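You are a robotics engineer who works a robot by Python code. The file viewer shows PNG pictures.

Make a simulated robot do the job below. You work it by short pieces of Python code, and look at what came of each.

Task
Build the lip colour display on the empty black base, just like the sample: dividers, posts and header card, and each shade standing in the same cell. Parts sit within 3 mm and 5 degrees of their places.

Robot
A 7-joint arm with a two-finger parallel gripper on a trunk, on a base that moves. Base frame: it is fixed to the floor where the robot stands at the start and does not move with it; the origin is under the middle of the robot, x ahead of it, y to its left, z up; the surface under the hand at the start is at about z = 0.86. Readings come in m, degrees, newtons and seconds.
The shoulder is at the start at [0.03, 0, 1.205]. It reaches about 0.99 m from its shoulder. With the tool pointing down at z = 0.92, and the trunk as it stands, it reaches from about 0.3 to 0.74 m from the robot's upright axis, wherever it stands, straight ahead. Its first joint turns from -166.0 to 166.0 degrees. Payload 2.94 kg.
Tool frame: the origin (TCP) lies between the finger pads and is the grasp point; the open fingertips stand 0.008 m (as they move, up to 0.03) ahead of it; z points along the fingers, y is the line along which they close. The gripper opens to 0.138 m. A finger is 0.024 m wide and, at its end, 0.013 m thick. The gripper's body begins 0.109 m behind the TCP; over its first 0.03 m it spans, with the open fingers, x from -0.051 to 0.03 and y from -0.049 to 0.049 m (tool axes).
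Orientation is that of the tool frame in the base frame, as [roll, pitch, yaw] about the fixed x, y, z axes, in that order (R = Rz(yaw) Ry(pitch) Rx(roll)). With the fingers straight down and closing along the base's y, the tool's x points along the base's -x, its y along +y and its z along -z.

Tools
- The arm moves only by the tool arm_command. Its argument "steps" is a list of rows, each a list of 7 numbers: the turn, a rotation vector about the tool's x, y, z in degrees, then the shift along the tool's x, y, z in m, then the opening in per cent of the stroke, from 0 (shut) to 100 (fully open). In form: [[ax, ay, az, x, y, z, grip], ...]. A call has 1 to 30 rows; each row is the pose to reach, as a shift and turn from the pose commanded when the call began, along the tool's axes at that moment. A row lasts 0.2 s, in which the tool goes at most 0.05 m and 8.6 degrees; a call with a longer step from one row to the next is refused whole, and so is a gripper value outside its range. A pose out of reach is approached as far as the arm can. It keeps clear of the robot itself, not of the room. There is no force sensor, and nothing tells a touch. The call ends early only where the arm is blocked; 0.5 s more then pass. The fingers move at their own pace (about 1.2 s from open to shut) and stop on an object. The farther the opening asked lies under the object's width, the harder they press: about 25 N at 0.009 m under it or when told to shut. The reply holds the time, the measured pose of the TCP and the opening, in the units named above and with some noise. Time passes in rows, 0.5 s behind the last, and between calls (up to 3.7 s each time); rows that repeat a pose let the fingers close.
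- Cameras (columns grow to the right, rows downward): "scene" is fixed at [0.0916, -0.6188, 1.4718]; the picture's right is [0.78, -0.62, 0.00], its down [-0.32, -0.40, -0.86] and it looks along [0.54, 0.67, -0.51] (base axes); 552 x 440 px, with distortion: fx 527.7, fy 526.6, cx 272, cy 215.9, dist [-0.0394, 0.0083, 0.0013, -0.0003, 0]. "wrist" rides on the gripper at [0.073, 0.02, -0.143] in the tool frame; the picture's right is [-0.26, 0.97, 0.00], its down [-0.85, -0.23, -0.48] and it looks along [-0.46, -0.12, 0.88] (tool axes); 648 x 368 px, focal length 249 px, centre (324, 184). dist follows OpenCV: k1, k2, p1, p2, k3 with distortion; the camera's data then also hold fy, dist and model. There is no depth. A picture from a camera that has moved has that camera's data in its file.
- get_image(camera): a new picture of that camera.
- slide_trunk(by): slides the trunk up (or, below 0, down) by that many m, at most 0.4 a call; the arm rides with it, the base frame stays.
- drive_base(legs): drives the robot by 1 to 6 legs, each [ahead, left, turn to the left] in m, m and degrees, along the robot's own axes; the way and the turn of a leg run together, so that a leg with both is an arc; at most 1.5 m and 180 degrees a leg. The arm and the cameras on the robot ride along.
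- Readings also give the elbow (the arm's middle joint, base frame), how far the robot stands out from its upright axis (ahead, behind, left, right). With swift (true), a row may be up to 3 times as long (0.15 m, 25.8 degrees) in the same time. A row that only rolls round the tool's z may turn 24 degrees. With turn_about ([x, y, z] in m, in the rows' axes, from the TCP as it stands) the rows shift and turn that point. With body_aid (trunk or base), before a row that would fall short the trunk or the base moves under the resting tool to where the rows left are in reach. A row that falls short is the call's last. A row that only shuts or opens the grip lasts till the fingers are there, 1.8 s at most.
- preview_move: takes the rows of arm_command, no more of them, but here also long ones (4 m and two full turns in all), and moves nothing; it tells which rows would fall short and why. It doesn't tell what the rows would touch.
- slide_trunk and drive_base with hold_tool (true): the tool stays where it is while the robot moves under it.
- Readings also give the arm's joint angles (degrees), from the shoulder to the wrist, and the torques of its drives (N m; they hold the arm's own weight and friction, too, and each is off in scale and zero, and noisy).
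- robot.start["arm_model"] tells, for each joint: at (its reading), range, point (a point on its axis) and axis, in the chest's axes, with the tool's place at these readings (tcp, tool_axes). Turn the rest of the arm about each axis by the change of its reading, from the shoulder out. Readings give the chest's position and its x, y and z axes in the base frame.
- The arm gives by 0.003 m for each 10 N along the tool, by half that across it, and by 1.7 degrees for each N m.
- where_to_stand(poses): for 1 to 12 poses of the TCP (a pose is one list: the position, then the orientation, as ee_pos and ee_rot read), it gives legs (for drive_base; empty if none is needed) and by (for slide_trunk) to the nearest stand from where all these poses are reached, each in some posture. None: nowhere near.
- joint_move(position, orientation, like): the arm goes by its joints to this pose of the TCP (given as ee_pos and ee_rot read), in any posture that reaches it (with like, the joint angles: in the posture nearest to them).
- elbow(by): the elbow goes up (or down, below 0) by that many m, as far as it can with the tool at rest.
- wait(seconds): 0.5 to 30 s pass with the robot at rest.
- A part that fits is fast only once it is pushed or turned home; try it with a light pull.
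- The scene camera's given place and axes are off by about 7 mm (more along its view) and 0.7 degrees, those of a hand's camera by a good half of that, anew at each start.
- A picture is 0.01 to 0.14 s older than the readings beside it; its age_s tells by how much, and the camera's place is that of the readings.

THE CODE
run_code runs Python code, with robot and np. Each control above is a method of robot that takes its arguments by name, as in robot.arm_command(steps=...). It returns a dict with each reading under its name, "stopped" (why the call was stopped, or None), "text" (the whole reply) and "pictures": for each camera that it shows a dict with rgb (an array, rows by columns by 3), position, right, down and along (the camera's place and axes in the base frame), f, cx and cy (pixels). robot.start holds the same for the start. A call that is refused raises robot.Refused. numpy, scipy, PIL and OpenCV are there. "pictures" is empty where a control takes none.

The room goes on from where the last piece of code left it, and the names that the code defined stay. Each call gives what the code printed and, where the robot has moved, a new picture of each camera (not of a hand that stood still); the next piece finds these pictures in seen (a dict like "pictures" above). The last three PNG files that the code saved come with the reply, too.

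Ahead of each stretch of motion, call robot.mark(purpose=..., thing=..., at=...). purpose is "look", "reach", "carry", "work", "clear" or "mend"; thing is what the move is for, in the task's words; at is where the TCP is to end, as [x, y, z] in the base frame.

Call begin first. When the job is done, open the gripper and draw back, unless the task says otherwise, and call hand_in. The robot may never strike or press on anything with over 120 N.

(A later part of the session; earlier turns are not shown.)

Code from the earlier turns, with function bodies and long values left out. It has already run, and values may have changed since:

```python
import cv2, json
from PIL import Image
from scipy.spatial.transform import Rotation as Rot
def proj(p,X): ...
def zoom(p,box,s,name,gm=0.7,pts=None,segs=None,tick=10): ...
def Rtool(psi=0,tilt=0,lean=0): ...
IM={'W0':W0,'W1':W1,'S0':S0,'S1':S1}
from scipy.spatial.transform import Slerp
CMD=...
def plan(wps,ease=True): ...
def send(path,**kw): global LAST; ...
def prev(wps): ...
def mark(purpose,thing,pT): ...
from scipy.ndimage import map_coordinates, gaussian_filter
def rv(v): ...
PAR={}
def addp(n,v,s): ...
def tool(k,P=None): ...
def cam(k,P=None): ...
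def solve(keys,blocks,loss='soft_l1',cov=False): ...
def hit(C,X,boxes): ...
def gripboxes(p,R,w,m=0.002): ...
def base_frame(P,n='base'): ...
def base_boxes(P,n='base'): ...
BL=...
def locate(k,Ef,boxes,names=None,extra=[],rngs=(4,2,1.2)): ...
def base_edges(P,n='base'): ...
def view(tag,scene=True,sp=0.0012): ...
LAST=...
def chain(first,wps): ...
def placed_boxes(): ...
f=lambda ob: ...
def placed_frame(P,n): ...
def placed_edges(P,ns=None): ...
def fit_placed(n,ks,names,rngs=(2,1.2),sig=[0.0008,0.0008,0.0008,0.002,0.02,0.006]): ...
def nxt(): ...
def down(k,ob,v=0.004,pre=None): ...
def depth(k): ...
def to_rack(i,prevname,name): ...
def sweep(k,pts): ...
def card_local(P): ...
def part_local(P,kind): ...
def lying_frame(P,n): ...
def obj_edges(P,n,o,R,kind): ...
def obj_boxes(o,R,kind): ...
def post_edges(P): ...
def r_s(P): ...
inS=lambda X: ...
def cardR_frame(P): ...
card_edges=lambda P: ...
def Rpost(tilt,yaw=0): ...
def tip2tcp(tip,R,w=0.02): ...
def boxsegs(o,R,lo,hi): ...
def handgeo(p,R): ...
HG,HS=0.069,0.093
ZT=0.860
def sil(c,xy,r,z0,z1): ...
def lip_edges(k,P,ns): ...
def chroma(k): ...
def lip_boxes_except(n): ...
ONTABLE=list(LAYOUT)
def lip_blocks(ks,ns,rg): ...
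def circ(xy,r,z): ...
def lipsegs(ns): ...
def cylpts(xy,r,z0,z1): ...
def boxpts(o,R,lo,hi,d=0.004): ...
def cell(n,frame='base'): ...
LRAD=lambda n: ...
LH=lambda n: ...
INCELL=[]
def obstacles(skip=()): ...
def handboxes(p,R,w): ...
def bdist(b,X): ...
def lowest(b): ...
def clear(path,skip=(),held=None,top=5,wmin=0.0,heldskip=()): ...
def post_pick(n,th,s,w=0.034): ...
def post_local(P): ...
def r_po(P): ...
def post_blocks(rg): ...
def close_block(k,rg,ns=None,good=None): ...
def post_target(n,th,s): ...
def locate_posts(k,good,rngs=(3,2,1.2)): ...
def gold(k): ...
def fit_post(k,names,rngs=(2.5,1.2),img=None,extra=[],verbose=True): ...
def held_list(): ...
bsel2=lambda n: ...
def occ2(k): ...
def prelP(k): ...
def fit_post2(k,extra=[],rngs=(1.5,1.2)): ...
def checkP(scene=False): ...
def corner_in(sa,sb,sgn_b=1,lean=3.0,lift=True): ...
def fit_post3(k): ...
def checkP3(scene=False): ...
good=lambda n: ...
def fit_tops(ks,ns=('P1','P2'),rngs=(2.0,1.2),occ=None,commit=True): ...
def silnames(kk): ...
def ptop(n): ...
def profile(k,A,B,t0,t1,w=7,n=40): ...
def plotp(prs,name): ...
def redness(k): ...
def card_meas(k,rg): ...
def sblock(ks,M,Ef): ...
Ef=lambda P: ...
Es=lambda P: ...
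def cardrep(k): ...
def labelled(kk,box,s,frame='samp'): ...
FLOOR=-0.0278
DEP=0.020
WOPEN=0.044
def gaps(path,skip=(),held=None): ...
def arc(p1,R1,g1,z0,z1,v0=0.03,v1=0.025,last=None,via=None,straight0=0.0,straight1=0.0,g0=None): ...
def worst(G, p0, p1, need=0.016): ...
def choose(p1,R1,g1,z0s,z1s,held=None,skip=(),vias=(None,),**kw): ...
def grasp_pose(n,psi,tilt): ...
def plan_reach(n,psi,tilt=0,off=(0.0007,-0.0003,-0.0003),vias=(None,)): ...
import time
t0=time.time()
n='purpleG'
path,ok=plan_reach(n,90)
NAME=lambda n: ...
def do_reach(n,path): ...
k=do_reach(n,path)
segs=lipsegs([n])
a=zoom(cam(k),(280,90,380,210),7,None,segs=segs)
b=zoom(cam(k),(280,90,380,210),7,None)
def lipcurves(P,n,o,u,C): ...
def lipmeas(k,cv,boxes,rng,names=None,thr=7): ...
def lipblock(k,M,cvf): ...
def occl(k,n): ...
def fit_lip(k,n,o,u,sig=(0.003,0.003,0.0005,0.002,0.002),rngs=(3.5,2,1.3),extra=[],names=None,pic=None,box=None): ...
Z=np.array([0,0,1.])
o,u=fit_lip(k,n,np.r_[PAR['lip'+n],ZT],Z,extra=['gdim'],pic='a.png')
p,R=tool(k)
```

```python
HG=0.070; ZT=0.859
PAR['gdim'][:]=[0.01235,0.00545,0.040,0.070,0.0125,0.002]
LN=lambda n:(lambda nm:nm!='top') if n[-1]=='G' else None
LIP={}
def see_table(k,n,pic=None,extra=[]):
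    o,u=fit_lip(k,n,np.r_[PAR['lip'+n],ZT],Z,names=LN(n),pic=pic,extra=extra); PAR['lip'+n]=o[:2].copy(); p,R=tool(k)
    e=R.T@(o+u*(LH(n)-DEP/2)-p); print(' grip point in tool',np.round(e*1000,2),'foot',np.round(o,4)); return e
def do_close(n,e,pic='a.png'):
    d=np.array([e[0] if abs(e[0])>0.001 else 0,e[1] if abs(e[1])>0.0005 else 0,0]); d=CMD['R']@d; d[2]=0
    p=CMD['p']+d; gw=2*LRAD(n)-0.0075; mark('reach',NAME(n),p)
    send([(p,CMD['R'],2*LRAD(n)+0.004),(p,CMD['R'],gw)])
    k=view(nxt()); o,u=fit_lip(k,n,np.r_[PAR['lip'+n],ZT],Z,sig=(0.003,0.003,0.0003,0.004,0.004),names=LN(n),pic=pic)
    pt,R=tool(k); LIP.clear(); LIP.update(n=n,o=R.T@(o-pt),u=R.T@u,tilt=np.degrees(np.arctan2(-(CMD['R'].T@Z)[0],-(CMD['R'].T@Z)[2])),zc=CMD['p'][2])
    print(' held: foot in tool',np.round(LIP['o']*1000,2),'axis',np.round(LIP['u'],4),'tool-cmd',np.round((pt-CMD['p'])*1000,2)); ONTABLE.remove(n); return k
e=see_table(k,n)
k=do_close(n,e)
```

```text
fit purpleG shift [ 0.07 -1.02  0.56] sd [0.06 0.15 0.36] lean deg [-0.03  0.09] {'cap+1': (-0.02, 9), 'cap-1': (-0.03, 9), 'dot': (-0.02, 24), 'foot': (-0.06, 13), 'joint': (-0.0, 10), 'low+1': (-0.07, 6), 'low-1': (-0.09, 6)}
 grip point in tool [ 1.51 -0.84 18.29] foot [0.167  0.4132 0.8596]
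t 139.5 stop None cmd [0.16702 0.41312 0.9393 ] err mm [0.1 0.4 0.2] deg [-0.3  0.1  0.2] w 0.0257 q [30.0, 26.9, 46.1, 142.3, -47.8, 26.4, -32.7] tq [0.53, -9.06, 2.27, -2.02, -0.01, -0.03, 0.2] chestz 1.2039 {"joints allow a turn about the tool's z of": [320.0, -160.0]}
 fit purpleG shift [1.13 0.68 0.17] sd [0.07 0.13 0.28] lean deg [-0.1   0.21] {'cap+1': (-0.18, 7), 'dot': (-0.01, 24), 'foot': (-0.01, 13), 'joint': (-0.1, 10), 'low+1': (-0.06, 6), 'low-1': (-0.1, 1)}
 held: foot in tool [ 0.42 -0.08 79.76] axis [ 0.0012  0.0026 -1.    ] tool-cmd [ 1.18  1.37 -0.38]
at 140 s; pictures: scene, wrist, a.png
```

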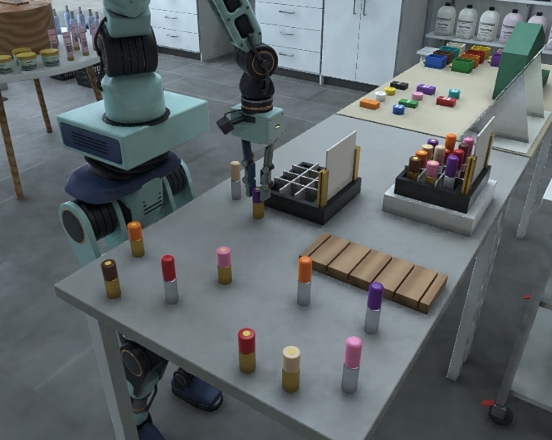

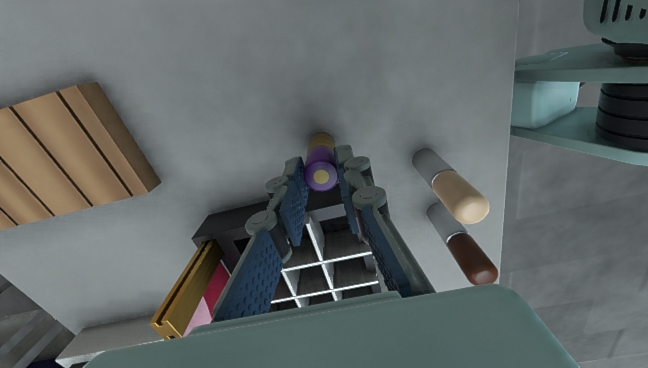

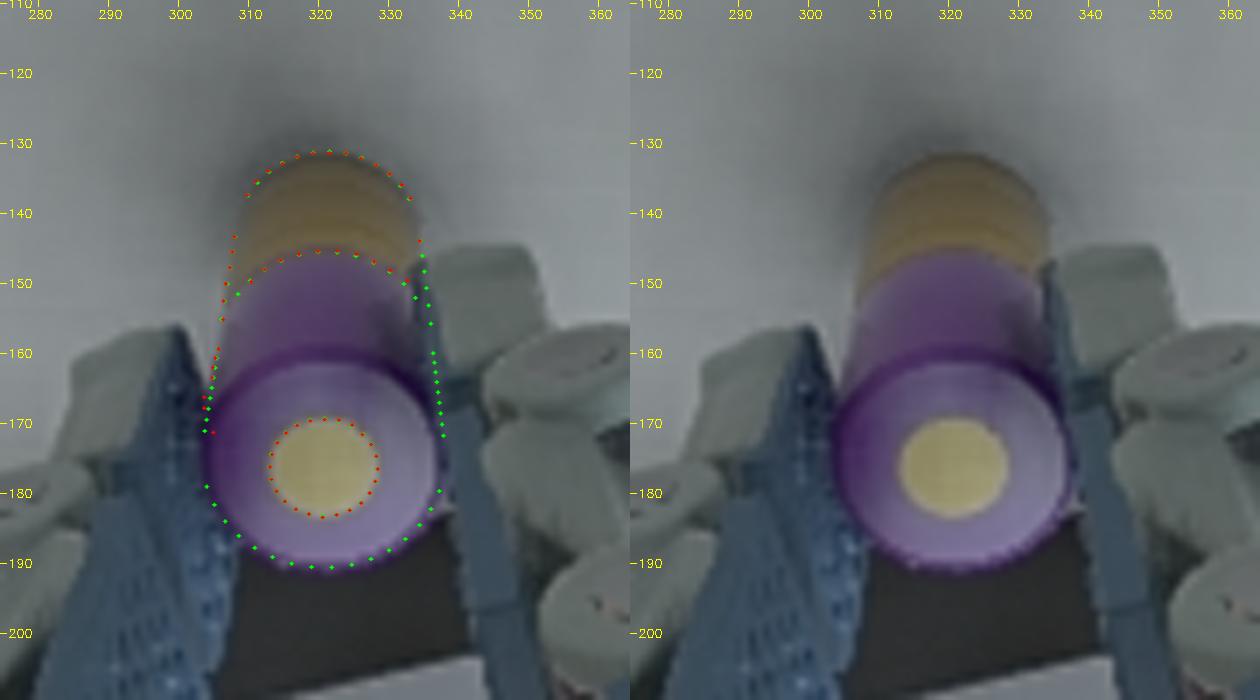

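```python
def lip_held():
    n=LIP['n']; u=LIP['u']; x=np.array([1.,0,0]); x=x-u*(x@u); x/=np.linalg.norm(x); r=LRAD(n)
    return (LIP['o'],np.stack([x,np.cross(u,x),u],1),[-r,-r,0],[r,r,LH(n)])
def place_pose(psi,off):
    n=LIP['n']; R=Rtool(psi,LIP['tl']); w=R@LIP['u']; ax=np.cross(w,Z)
    if np.linalg.norm(ax)>np.radians(0.6): R=rv(ax)@R; print('lean of the held lipstick made up for',np.degrees(ax))
    return cell(n)+[0,0,FLOOR]-R@LIP['o']-np.array(off),R
def plan_carry(psi,off,vias=(None,),z0s=None,z1s=None):
    p,R=place_pose(psi,off); z=CMD['p'][2]
    wp,path,ok=choose(p,R,CMD['g'],z0s or [z+d for d in(0.04,0.06,0.08,0.1,0.12,0.14)],z1s or [p[2]+d for d in(0.07,0.085,0.1,0.115,0.13)],held=lip_held(),vias=vias,straight0=0.012,straight1=0.048,v0=0.028,v1=0.022,last=0.005)
    prev(wp); return path,ok
def see_cell(k,n,held=True,pic='a.png'):
    locate(k,base_edges,occ2,bsel2); p,R=tool(k); bo,bR=base_frame(PAR)
    if held: o,u=fit_lip(k,n,p+R@LIP['o'],R@LIP['u'],sig=(0.001,0.001,0.0002,0.003,0.003),names=LN(n),pic=pic,rngs=(2,1.3))
    else: o,u=fit_lip(k,n,POS.get(n,cell(n)+[0,0,FLOOR]),Z,sig=(0.002,0.002,0.0002,0.003,0.003),names=LN(n),pic=pic,rngs=(2.5,1.3))
    POS[n]=o; print(' %s: foot from the cell middle mm'%n,np.round(bR.T@(o-cell(n))*1000,2),'lean',np.round(np.degrees(u[:2]),2)); return o-cell(n)
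def do_carry(path):
    n=LIP['n']; mark('carry',NAME(n),path[-1][0]); send(path); k=view(nxt()); return k,see_cell(k,n)
POS={}; LIP['tl']=0; FLOOR=-0.0282
path,ok=plan_carry(90,(0.0013,0.0001,-0.0005))
for p,R,w in path: print(np.round(p,3),round(w,3))
```

```text
z0 0.999 z1 1.022 via None rows 11 transit (np.float64(16.6), 'L2', 'held', array([0.168, 0.449, 1.003])) OK | least 4.9 ('base', 'held') [0.171 0.609 0.952]
11 rows: every row is in reach
[0.167 0.413 0.953] 0.017
[0.167 0.414 0.98 ] 0.017
[0.168 0.438 1.002] 0.017
[0.169 0.482 1.007] 0.017
[0.17  0.525 1.012] 0.017
[0.171 0.569 1.017] 0.017
[0.171 0.606 1.013] 0.017
[0.171 0.609 0.992] 0.017
[0.171 0.609 0.971] 0.017
[0.171 0.609 0.955] 0.017
[0.171 0.609 0.952] 0.017
at 140 s; pictures: scene, wrist
```

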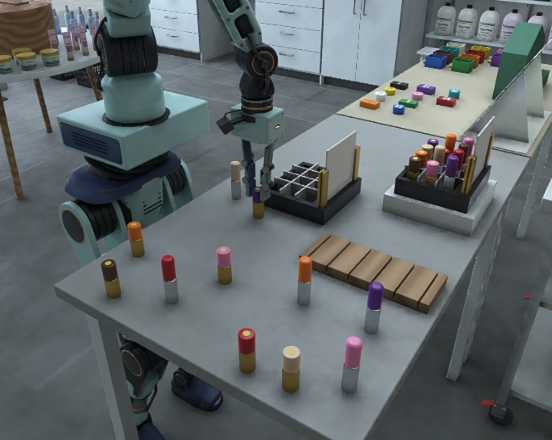

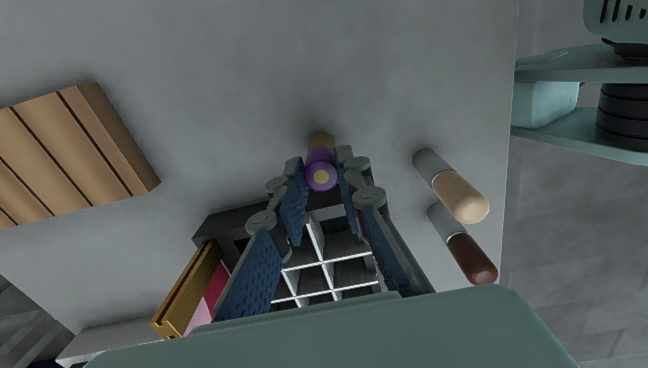

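```python
def plan_carry(psi,off,vias=(None,),z0s=None,z1s=None):
    p,R=place_pose(psi,off); z=CMD['p'][2]
    wp,path,ok=choose(p,R,CMD['g'],z0s or [z+d for d in(0.045,0.065,0.085,0.105,0.125,0.145)],z1s or [p[2]+d for d in(0.088,0.1,0.115,0.13,0.145)],held=lip_held(),vias=vias,straight0=0.012,straight1=0.056,v0=0.028,v1=0.021,last=0.006)
    prev(wp); return path,ok
path,ok=plan_carry(90,(0.0013,0.0001,-0.0005)); print(np.round([p for p,R,w in path],3).tolist())
if ok: k,e=do_carry(path)
```

```text
z0 1.004 z1 1.040 via None rows 12 transit (np.float64(21.7), 'L2', 'held', array([0.168, 0.443, 1.009])) OK | least 4.9 ('base', 'held') [0.171 0.609 0.952]
12 rows: every row is in reach
[[0.167, 0.413, 0.953], [0.167, 0.414, 0.981], [0.167, 0.432, 1.006], [0.168, 0.476, 1.016], [0.169, 0.519, 1.024], [0.17, 0.563, 1.032], [0.171, 0.603, 1.029], [0.171, 0.609, 1.01], [0.171, 0.609, 0.989], [0.171, 0.609, 0.968], [0.171, 0.609, 0.955], [0.171, 0.609, 0.952]]
t 142.1 stop None cmd [0.17147 0.60935 0.95218] err mm [-0.8  0.6  1.4] deg [-0.1 -0.2  0. ] w 0.0257 q [-1.2, 35.4, 47.7, 124.8, -43.9, 38.2, -10.0] tq [-0.49, -11.18, 2.57, -1.22, 0.11, 0.13, 0.17] chestz 1.2039 {"joints allow a turn about the tool's z of": [280.0, -180.0]}
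W69 tool [0.17221 0.61007 0.95264] minus cmd mm [0.75 0.72 0.47] deg [ 0.03 -0.15  0.11] sd [0.08 0.13 0.15 0.9  0.96 0.67] read-cmd [-0.96  0.44  0.99]
 fit purpleG shift [0.06 0.01 0.12] sd [0.06 0.1  0.19] lean deg [-0.41  0.06] {'cap+1': (-0.62, 7), 'dot': (-0.02, 24), 'foot': (-0.34, 1), 'joint': (0.1, 11), 'low+1': (-0.42, 5), 'low-1': (0.07, 1)}
 purpleG: foot from the cell middle mm [ -0.16   0.5  -27.12] lean [-0.41  0.06]
at 142 s; pictures: scene, wrist, a.png
```

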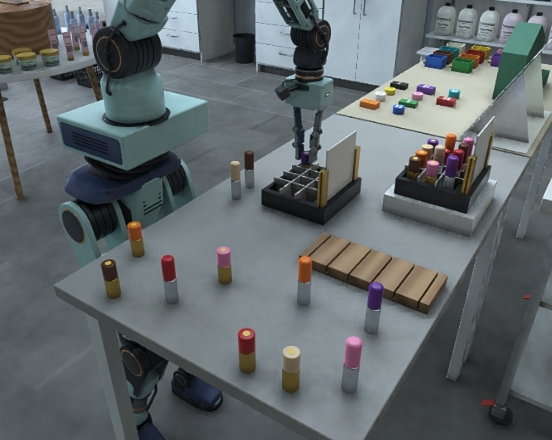

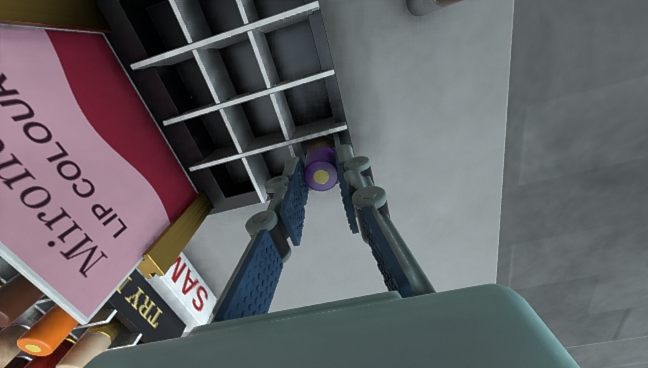

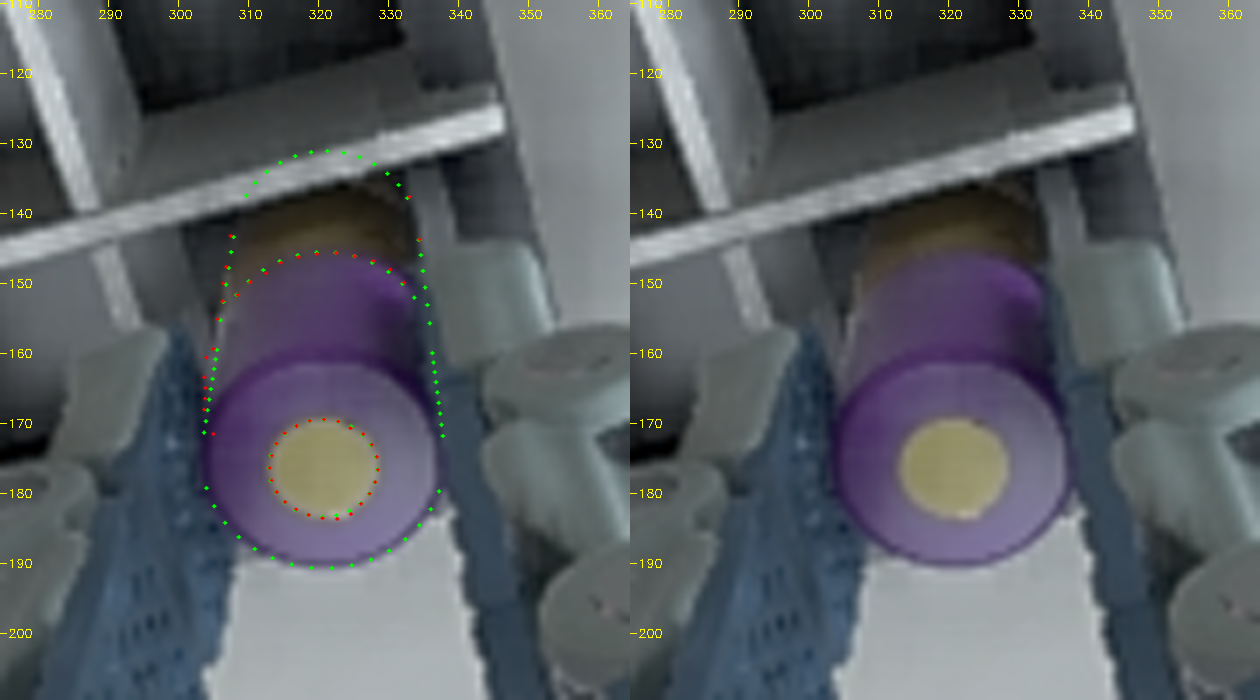

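```python
FLOOR=-0.0277; ZF=-0.0271
def cell_obst(): pass
def do_release(gw=None,rise=0.045,pic='a.png'):
    n=LIP['n']; gw=gw or LAST['gripper_width']+0.008; p0,R0=CMD['p'].copy(),CMD['R'].copy()
    path=chain([(p0,R0,gw)],[dict(p=p0+[0,0,rise],v=0.022)])
    INCELL.append(n); G=gaps([(p0,R0,gw)]+path,skip=('cell_'+n,)); m=min(G,key=lambda t:t[1]); print('release: least',round(m[1]*1000,1),m[2:])
    mark('clear',NAME(n),path[-1][0]); send(path); LIP.clear(); k=view(nxt()); POS[n][2]=PAR['base'][2]+ZF; see_cell(k,n,held=False,pic=pic); return k
k=do_release()
n='brownG'; path,ok=plan_reach(n,90,vias=(None,))
```

```text
release: least 10.8 ('L2', 'tip-')
t 143.8 stop None cmd [0.17147 0.60935 0.99718] err mm [-0.5 -0.   0. ] deg [ 0.  -0.3  0. ] w 0.0335 q [4.1, 30.2, 54.0, 124.1, -36.8, 43.0, -15.7] tq [0.19, -10.7, 3.46, -3.58, 0.03, 0.1, 0.13] chestz 1.2038 {"joints allow a turn about the tool's z of": [280.0, -180.0]}
W70 tool [0.1722  0.60969 0.99587] minus cmd mm [ 0.73  0.34 -1.31] deg [ 0.05 -0.27 -0.01] sd [0.11 0.14 0.14 0.94 0.97 0.68] read-cmd [-0.48  0.45  0.86]
 fit purpleG shift [-0.3   0.01  0.17] sd [0.06 0.09 0.2 ] lean deg [-0.15  0.19] {'cap+1': (-0.52, 9), 'cap-1': (0.79, 9), 'dot': (-0.09, 24), 'foot': (-0.01, 6), 'joint': (0.06, 11), 'low+1': (-0.57, 5), 'low-1': (-0.09, 5)}
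 purpleG: foot from the cell middle mm [ -0.31   0.32 -26.92] lean [-0.15  0.19]
z0 0.997 z1 0.989 via None rows 16 transit (np.float64(24.3), 'cell_purpleG', 'tip-', array([0.169, 0.588, 0.997])) OK | least 9.1 ('brownG', 'tip-') [0.109 0.044 0.939]
16 rows: every row is in reach
at 144 s; pictures: scene, wrist, a.png
```

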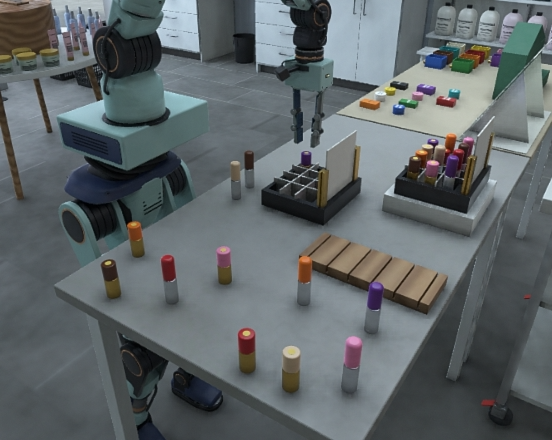

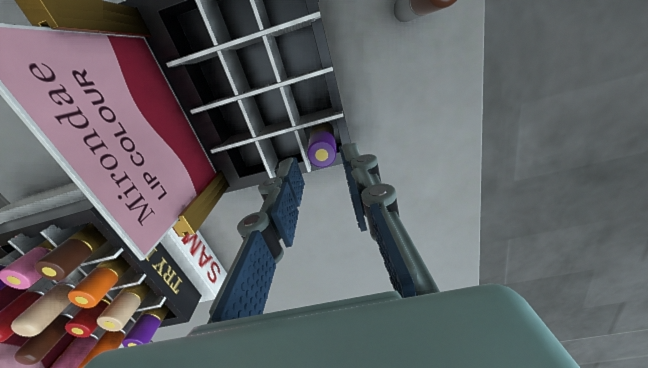

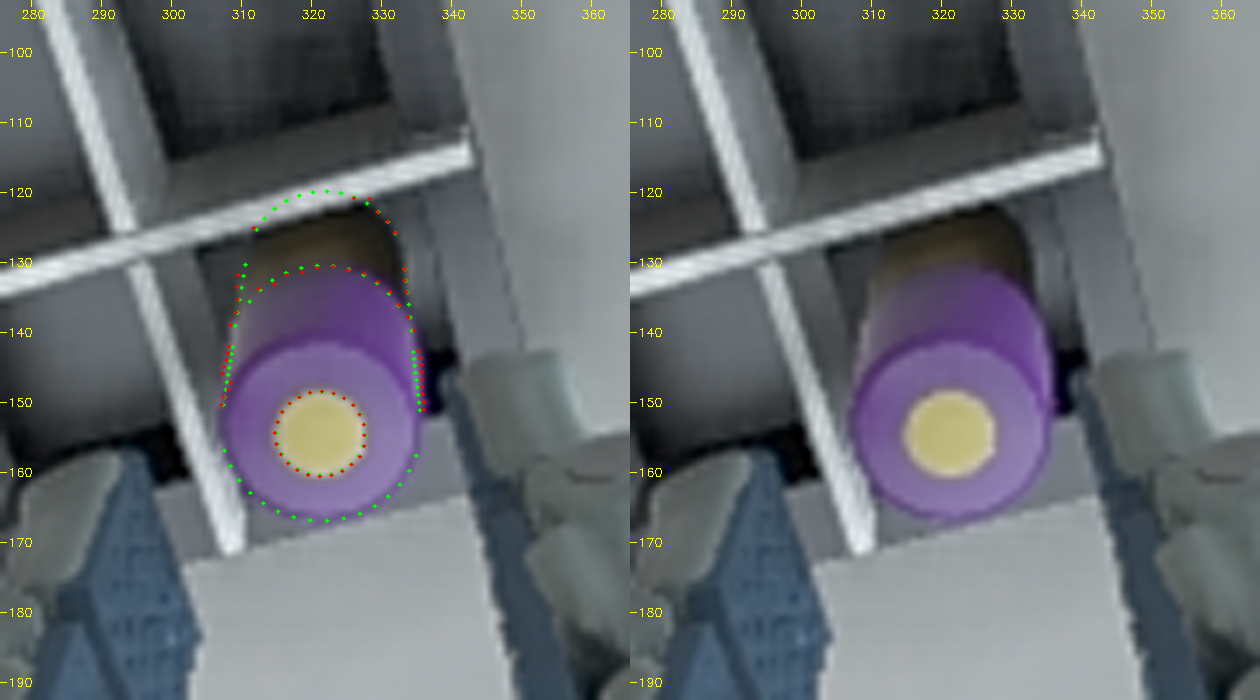

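```python
PAR['gdim'][[0,4]]=[0.0128,0.0128]; LRAD=lambda n:0.013 if n[-1]=='G' else 0.0115; WOPEN=0.046
path,ok=plan_reach(n,90,off=(0.0003,0,-0.0006),vias=(np.array([0.175,0.33]),))
def pick(n,path,tl=0,extra=[]):
    k=do_reach(n,path); e=see_table(k,n,pic='b.png',extra=extra)
    if LAST['stopped'] or np.abs(e[:2]).max()>0.005: print('NOT closing'); return k,False
    k=do_close(n,e); LIP['tl']=tl; return k,True
if ok:
    k,got=pick(n,path)
    if got: path,ok=plan_carry(90,(0.0009,0.0003,-0.0006),vias=(np.array([0.18,0.3]),))
```

```text
z0 0.997 z1 0.990 via [0.175 0.33 ] rows 16 transit (np.float64(24.9), 'cell_purpleG', 'tip-', array([0.172, 0.587, 0.997])) OK | least 9.7 ('brownG', 'tip-') [0.11  0.043 0.94 ]
16 rows: every row is in reach
t 147.6 stop None cmd [0.10967 0.04342 0.9396 ] err mm [ 0.4 -0.8 -0.2] deg [-0.   0.1  0.2] w 0.0455 q [93.3, 37.3, 47.2, 125.8, -47.7, 37.0, -101.7] tq [0.0, -12.94, 3.77, -2.14, 0.0, -0.01, 0.26] chestz 1.2041 {"joints allow a turn about the tool's z of": [360.0, -90.0]}
 fit brownG shift [ 1.58  2.74 -0.53] sd [0.06 0.16 0.36] lean deg [0.01 0.12] {'cap+1': (0.3, 9), 'cap-1': (-0.27, 9), 'dot': (-0.05, 24), 'foot': (-0.17, 13), 'joint': (-0.46, 10), 'low+1': (0.14, 6), 'low-1': (-0.28, 6)}
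 grip point in tool [-0.95 -1.41 20.66] foot [0.1115 0.046  0.8585]
t 148.8 stop None cmd [0.11108 0.04342 0.9396 ] err mm [ 1.3  0.1 -0.8] deg [-0.   0.1  0.2] w 0.0255 q [93.1, 37.4, 47.2, 125.6, -47.6, 37.1, -101.6] tq [-0.11, -12.78, 3.54, -2.45, -0.02, 0.01, 0.23] chestz 1.2041 {"joints allow a turn about the tool's z of": [360.0, -90.0]}
 fit brownG shift [-0.6  -1.27  0.  ] sd [0.07 0.13 0.28] lean deg [0.4  0.11] {'cap+1': (0.25, 7), 'dot': (-0.03, 24), 'foot': (-0.05, 13), 'joint': (-0.45, 9), 'low+1': (0.14, 6)}
 held: foot in tool [-0.59  0.31 80.58] axis [-0.0008 -0.0054 -1.    ] tool-cmd [-0.11  0.73 -0.01]
z0 0.985 z1 1.042 via [0.18 0.3 ] rows 18 transit (30.0, '', '', array([0.117, 0.066, 0.986])) OK | least 4.5 ('base', 'held') [0.173 0.488 0.968]
18 rows: every row is in reach
at 149 s; pictures: scene, wrist, b.png, a.png
```

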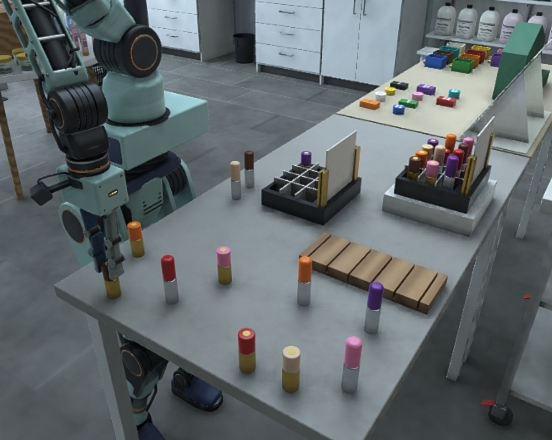

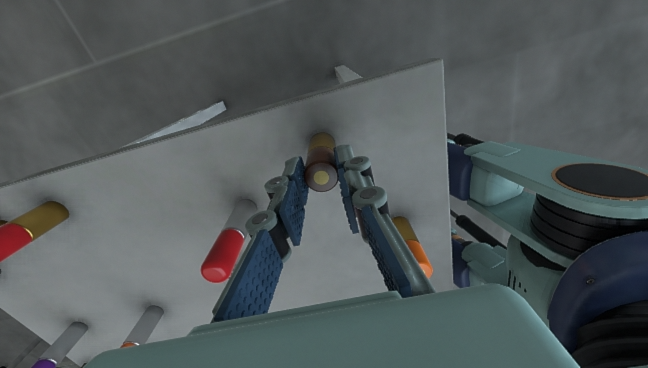

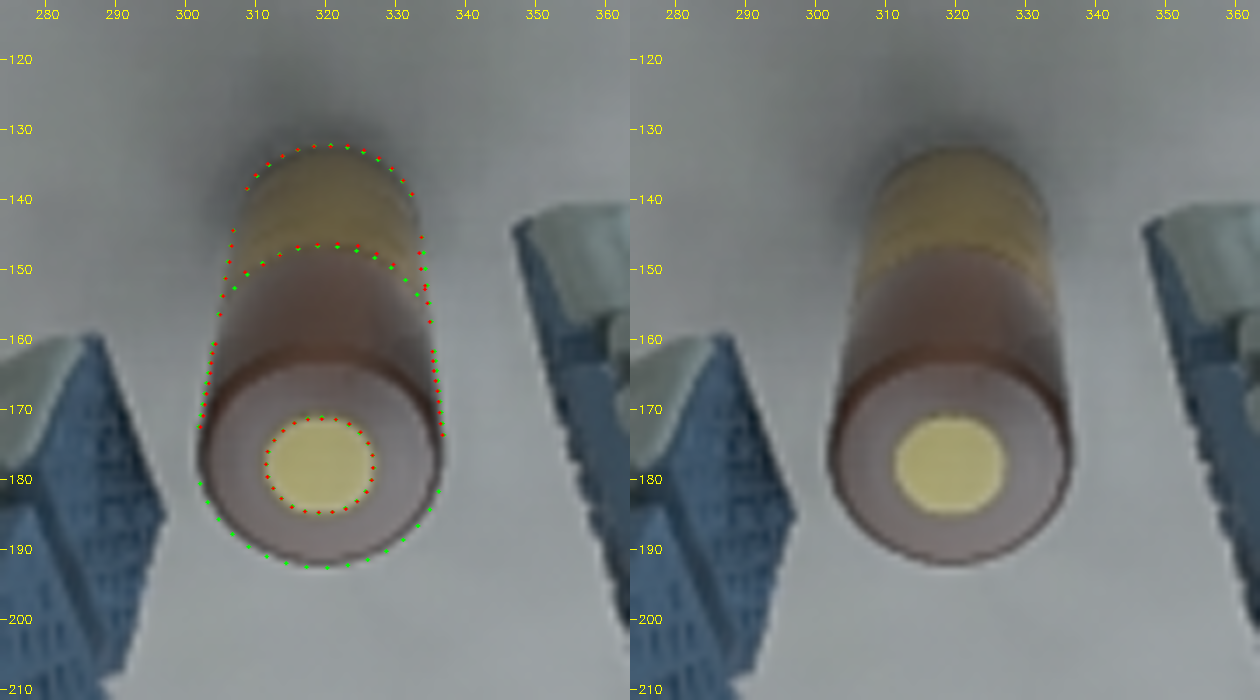

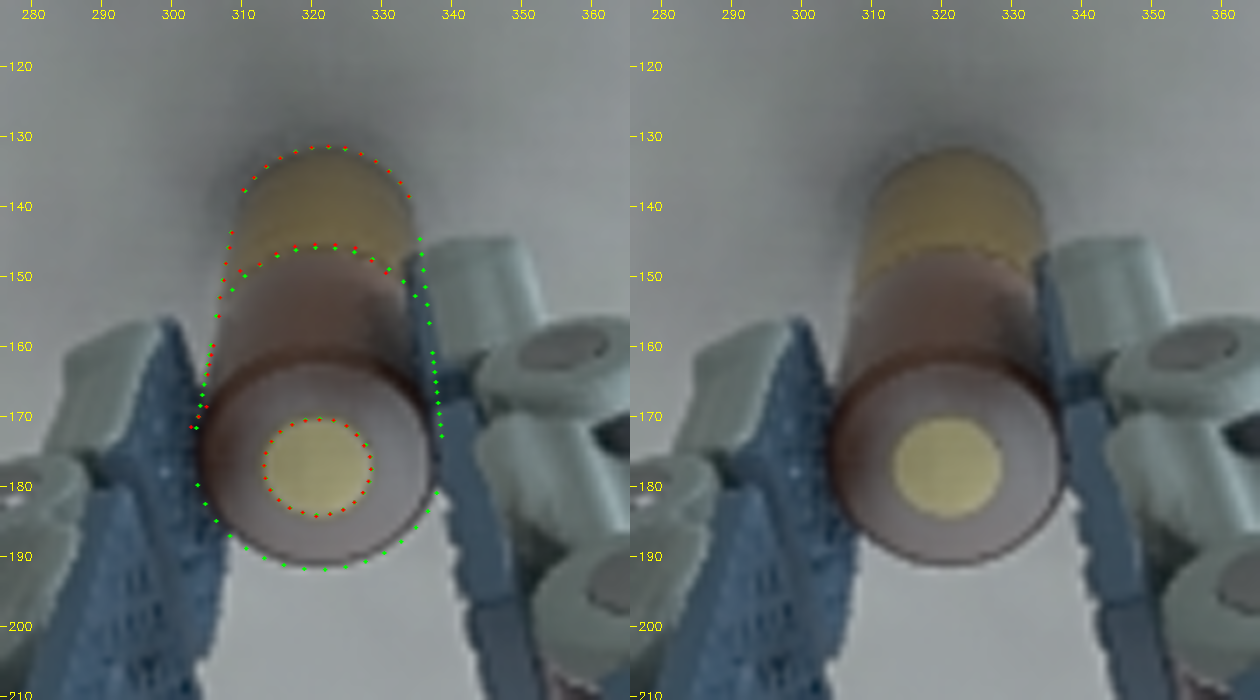

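```python
PAR['gdim'][[0,4]]=[0.0126,0.0126]
def place(path,gw=None,rise=0.045,tol=0.0015):
    k,e=do_carry(path)
    if LAST['stopped'] or np.linalg.norm(e[:2])>tol or not(-0.029<e[2]<-0.0255): print('NOT releasing'); return k,False
    return do_release(gw,rise,pic='b.png'),True
k,done=place(path)
if done: n='orangeG'; path,ok=plan_reach(n,90,11,off=(0.0,0,-0.0005),vias=(np.array([0.155,0.30]),))
```

```text
t 152.7 stop None cmd [0.17273 0.48814 0.9536 ] err mm [-0.3  0.2 -0.1] deg [-0.   0.1  0.2] w 0.0255 q [18.1, 27.5, 47.9, 137.0, -42.0, 30.7, -26.1] tq [0.19, -10.51, 2.48, -2.1, -0.06, -0.02, 0.27] chestz 1.204 {"joints allow a turn about the tool's z of": [300.0, -170.0]}
W73 tool [0.17324 0.48908 0.95359] minus cmd mm [ 0.51  0.94 -0.01] deg [-0.02 -0.    0.17] sd [0.08 0.09 0.17 0.93 0.97 0.68] read-cmd [0.34 1.19 0.19]
 fit brownG shift [ 0.08 -0.06  0.11] sd [0.06 0.11 0.19] lean deg [0.4  0.27] {'cap+1': (-0.51, 7), 'dot': (-0.0, 24), 'foot': (-0.27, 6), 'joint': (-0.42, 6), 'low+1': (-0.08, 5), 'low-1': (-0.03, 1)}
 brownG: foot from the cell middle mm [ -0.4    0.34 -27.01] lean [0.4  0.27]
release: least 12.0 ('L2', 'tip-')
t 154.3 stop None cmd [0.17273 0.48814 0.9986 ] err mm [-1.7  0.8  0.3] deg [-0.   0.   0.2] w 0.0335 q [28.5, 21.5, 59.5, 136.1, -31.6, 36.9, -34.9] tq [-0.31, -7.75, 2.0, -3.56, -0.1, 0.12, 0.23] chestz 1.2036 {"joints allow a turn about the tool's z of": [240.0, -170.0]}
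W74 tool [0.17237 0.48879 0.99702] minus cmd mm [-0.36  0.65 -1.58] deg [ 0.09 -0.07  0.25] sd [0.11 0.11 0.16 0.77 0.95 0.77] read-cmd [-0.46  2.09  0.91]
 fit brownG shift [ 0.01 -0.69  0.07] sd [0.06 0.09 0.2 ] lean deg [-0.15 -0.01] {'cap+1': (-0.11, 9), 'cap-1': (0.46, 9), 'dot': (-0.02, 24), 'foot': (0.19, 10), 'joint': (-0.03, 11), 'low+1': (0.08, 6), 'low-1': (-0.09, 6)}
 brownG: foot from the cell middle mm [ -0.23  -0.33 -27.03] lean [-0.15 -0.01]
z0 0.999 z1 0.989 via [0.155 0.3  ] rows 12 transit (np.float64(26.1), 'cell_brownG', 'tip-', array([0.171, 0.468, 0.999])) OK | least 10.0 ('orangeG', 'tip+') [0.052 0.156 0.949]
12 rows: every row is in reach
at 154 s; pictures: scene, wrist, a.png, b.png
```

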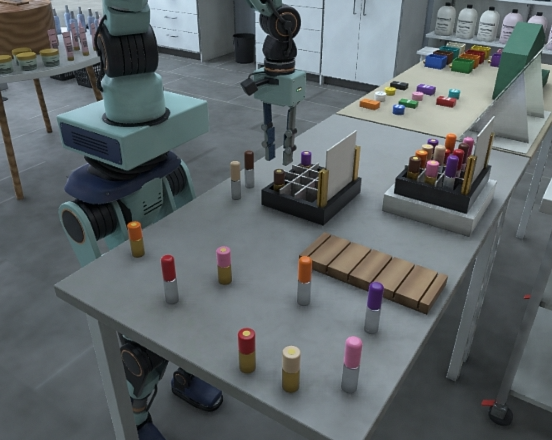

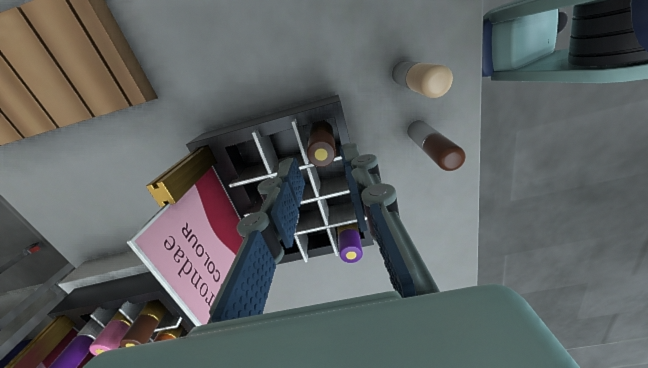

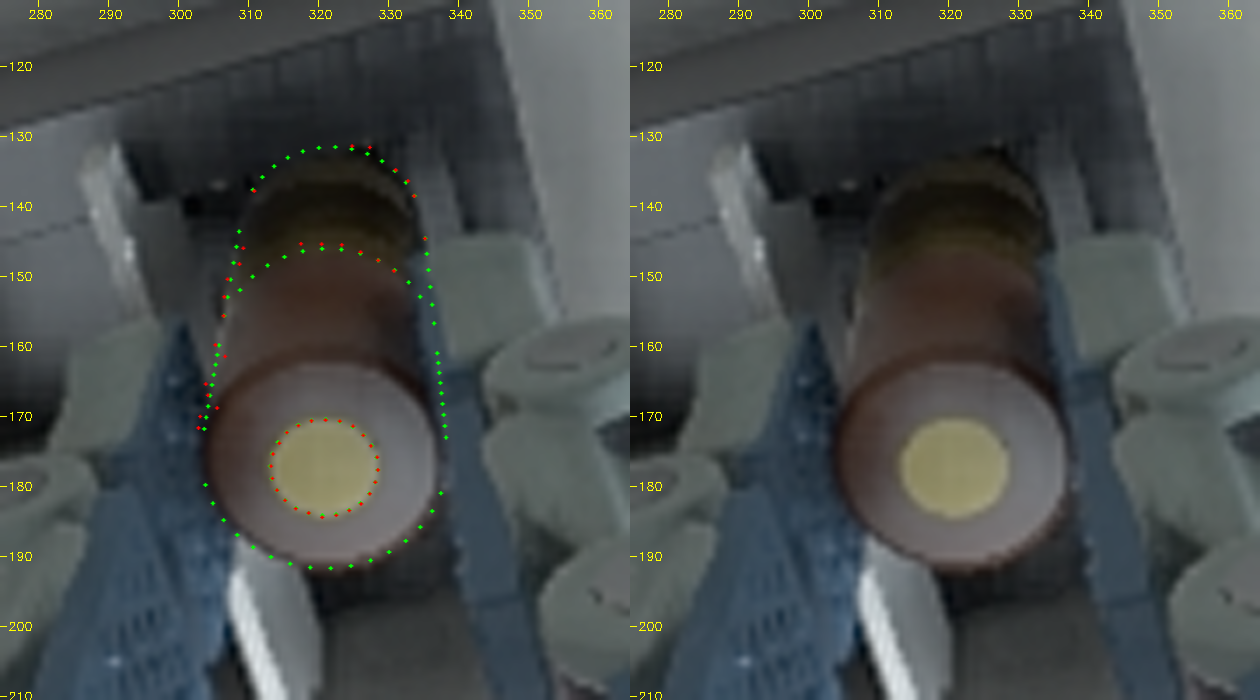

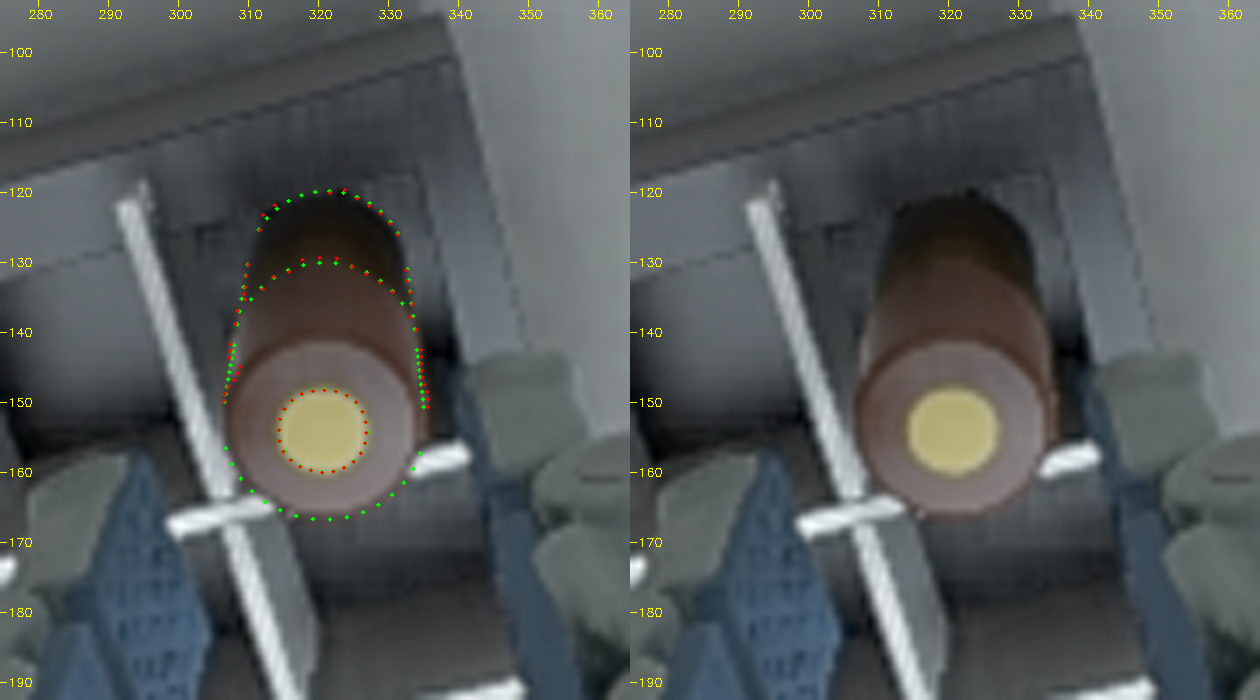

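```python
k,got=pick(n,path,tl=11)
if got: path,ok=plan_carry(90,(0.0005,0.0006,-0.0005),vias=(np.array([0.165,0.31]),))
```

```text
t 157.2 stop None cmd [0.0523  0.15564 0.93913] err mm [1.3 0.1 0.1] deg [ 0.2 -0.   0. ] w 0.0455 q [107.2, 35.9, 57.8, 140.7, -42.0, 35.6, -104.5] tq [-0.25, -9.89, 3.55, -0.75, 0.26, 0.08, 0.21] chestz 1.2036 {"joints allow a turn about the tool's z of": [360.0, -90.0]}
 fit orangeG shift [ 0.91 -1.13  0.97] sd [0.06 0.2  0.31] lean deg [0.07 0.18] {'cap+1': (-0.09, 9), 'cap-1': (-0.04, 9), 'dot': (0.11, 24), 'foot': (-0.15, 13), 'joint': (0.01, 11), 'low+1': (-0.07, 6), 'low-1': (0.12, 6)}
 grip point in tool [ 0.22 -0.68 19.55] foot [0.0531 0.1581 0.86  ]
t 158.2 stop None cmd [0.05298 0.15564 0.93913] err mm [0.7 0.1 0.2] deg [ 0.1 -0.   0. ] w 0.0257 q [107.2, 35.9, 57.8, 140.8, -42.0, 35.6, -104.5] tq [0.0, -9.57, 3.02, -0.94, 0.17, 0.12, 0.21] chestz 1.2036 {"joints allow a turn about the tool's z of": [360.0, -90.0]}
 fit orangeG shift [-0.53  0.34  0.15] sd [0.08 0.18 0.27] lean deg [0.13 0.38] {'cap+1': (-0.0, 7), 'dot': (0.21, 24), 'foot': (-0.05, 13), 'joint': (0.02, 11), 'low+1': (-0.02, 6), 'low-1': (0.04, 4)}
 held: foot in tool [12.32  0.1  79.2 ] axis [-0.1997 -0.0028 -0.9799] tool-cmd [-0.45 -0.76  0.1 ]
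z0 0.984 z1 1.053 via [0.165 0.31 ] rows 17 transit (np.float64(14.4), 'cell_brownG', 'held', array([0.172, 0.518, 1.036])) OK | least 4.9 ('base', 'held') [0.173 0.525 0.969]
17 rows: every row is in reach
at 158 s; pictures: scene, wrist, b.png, a.png
```

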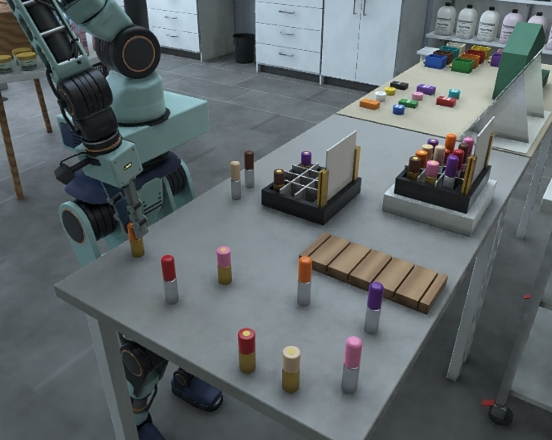

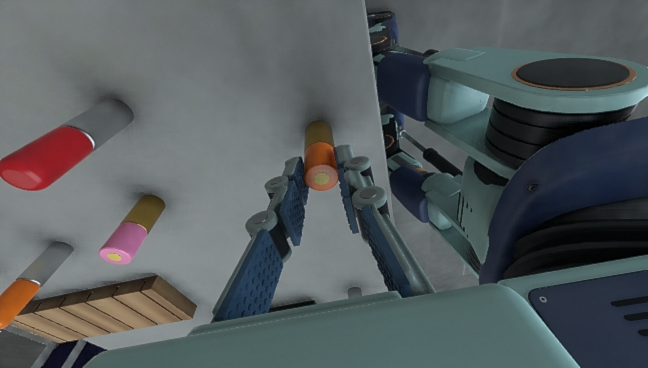

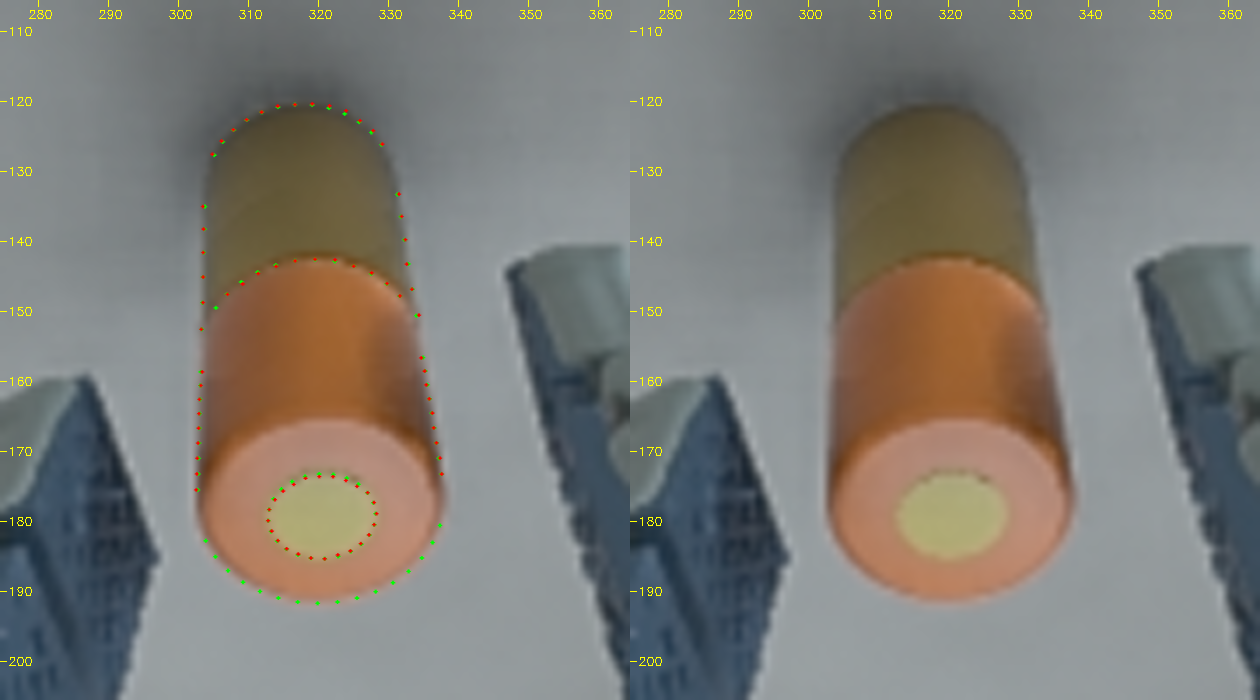

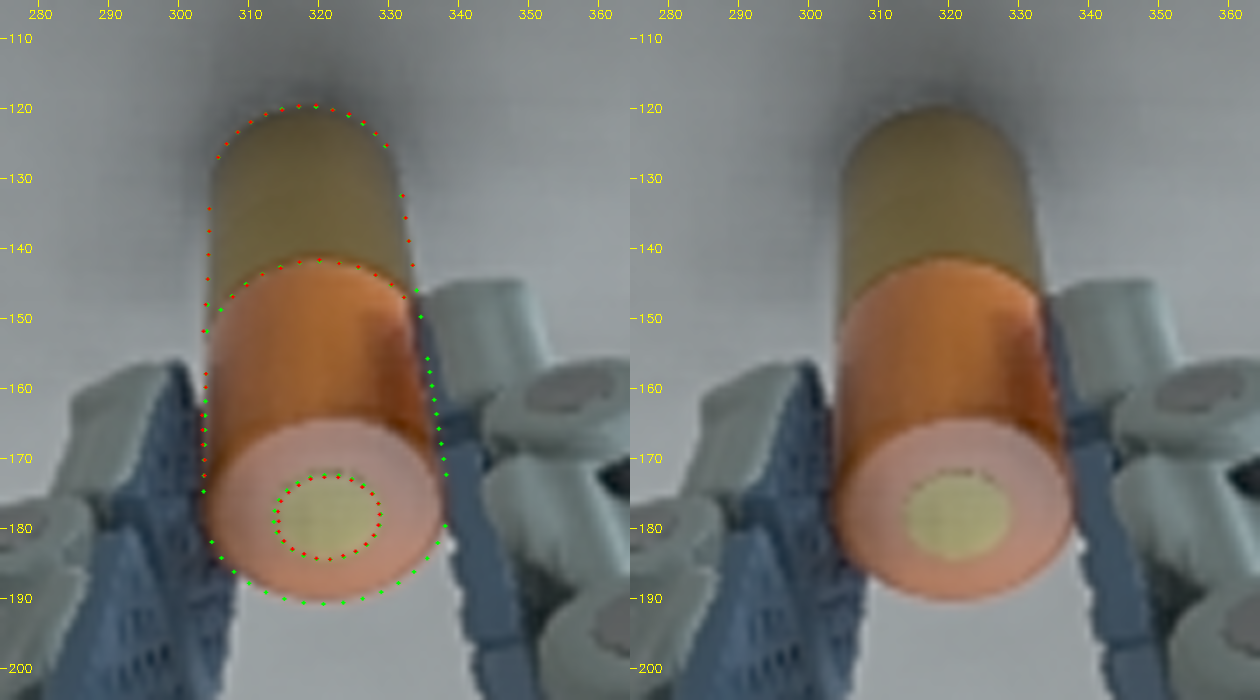

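```python
_w=worst
def worst(G,p0,p1,need=0.021): return _w(G,p0,p1,need)
path,ok=plan_carry(90,(0.0005,0.0006,-0.0005),vias=(np.array([0.165,0.31]),),z1s=[1.066,1.08])
if ok: k,done=place(path)
if ok and done: n='beigeG'; path,ok=plan_reach(n,75,0,off=(-0.0005,-0.0005,0.0))
```

```text
z0 0.984 z1 1.066 via [0.165 0.31 ] rows 18 transit (30.0, '', '', array([0.071, 0.18 , 0.995])) OK | least 4.9 ('base', 'held') [0.173 0.525 0.968]
18 rows: every row is in reach
t 162.2 stop None cmd [0.17276 0.52541 0.95301] err mm [ 0.5 -1.2  0.5] deg [ 0.2 -0.   0. ] w 0.0257 q [18.4, 27.0, 45.0, 138.2, -26.2, 19.4, -42.8] tq [-0.11, -10.14, 2.18, -2.19, 0.01, -0.17, 0.24] chestz 1.2042 {"joints allow a turn about the tool's z of": [300.0, -170.0]}
W77 tool [0.17379 0.52541 0.95227] minus cmd mm [ 1.03 -0.   -0.74] deg [ 0.14 -0.04 -0.1 ] sd [0.06 0.06 0.11 0.65 0.91 0.54] read-cmd [ 0.52 -1.69 -1.23]
 fit orangeG shift [0.   0.01 0.05] sd [0.07 0.16 0.19] lean deg [0.2  0.45] {'cap+1': (-0.3, 8), 'dot': (0.11, 24), 'joint': (-0.14, 3), 'low+1': (-0.57, 1), 'low-1': (0.62, 3)}
 orangeG: foot from the cell middle mm [  0.51  -0.47 -27.88] lean [0.2  0.45]
release: least 9.8 ('L2', 'tip-')
t 163.9 stop None cmd [0.17276 0.52541 0.99801] err mm [-0.6 -1.1 -1.4] deg [ 0.1 -0.   0. ] w 0.0336 q [29.6, 21.3, 57.4, 137.3, -17.5, 26.9, -49.5] tq [-0.01, -7.68, 2.25, -3.57, 0.06, -0.21, 0.17] chestz 1.2042 {"joints allow a turn about the tool's z of": [260.0, -170.0]}
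W78 tool [0.17355 0.52569 0.99677] minus cmd mm [ 0.79  0.28 -1.24] deg [ 0.04 -0.07  0.01] sd [0.11 0.09 0.13 0.74 0.94 0.57] read-cmd [-0.8   0.5  -0.99]
 fit orangeG shift [ 0.07 -0.25  0.13] sd [0.06 0.13 0.19] lean deg [-0.06  0.07] {'cap+1': (-0.65, 8), 'cap-1': (0.59, 9), 'dot': (0.07, 24), 'joint': (0.08, 12), 'low+1': (-0.04, 3), 'low-1': (-0.16, 6)}
 orangeG: foot from the cell middle mm [  0.64  -0.8  -26.97] lean [-0.06  0.07]
z0 0.998 z1 1.019 via None rows 17 transit (np.float64(24.2), 'cell_brownG', 'tip+', array([0.185, 0.507, 0.999])) OK | least 9.7 ('beigeG', 'tip+') [0.486 0.047 0.95 ]
17 rows: every row is in reach
at 164 s; pictures: scene, wrist, a.png, b.png
```

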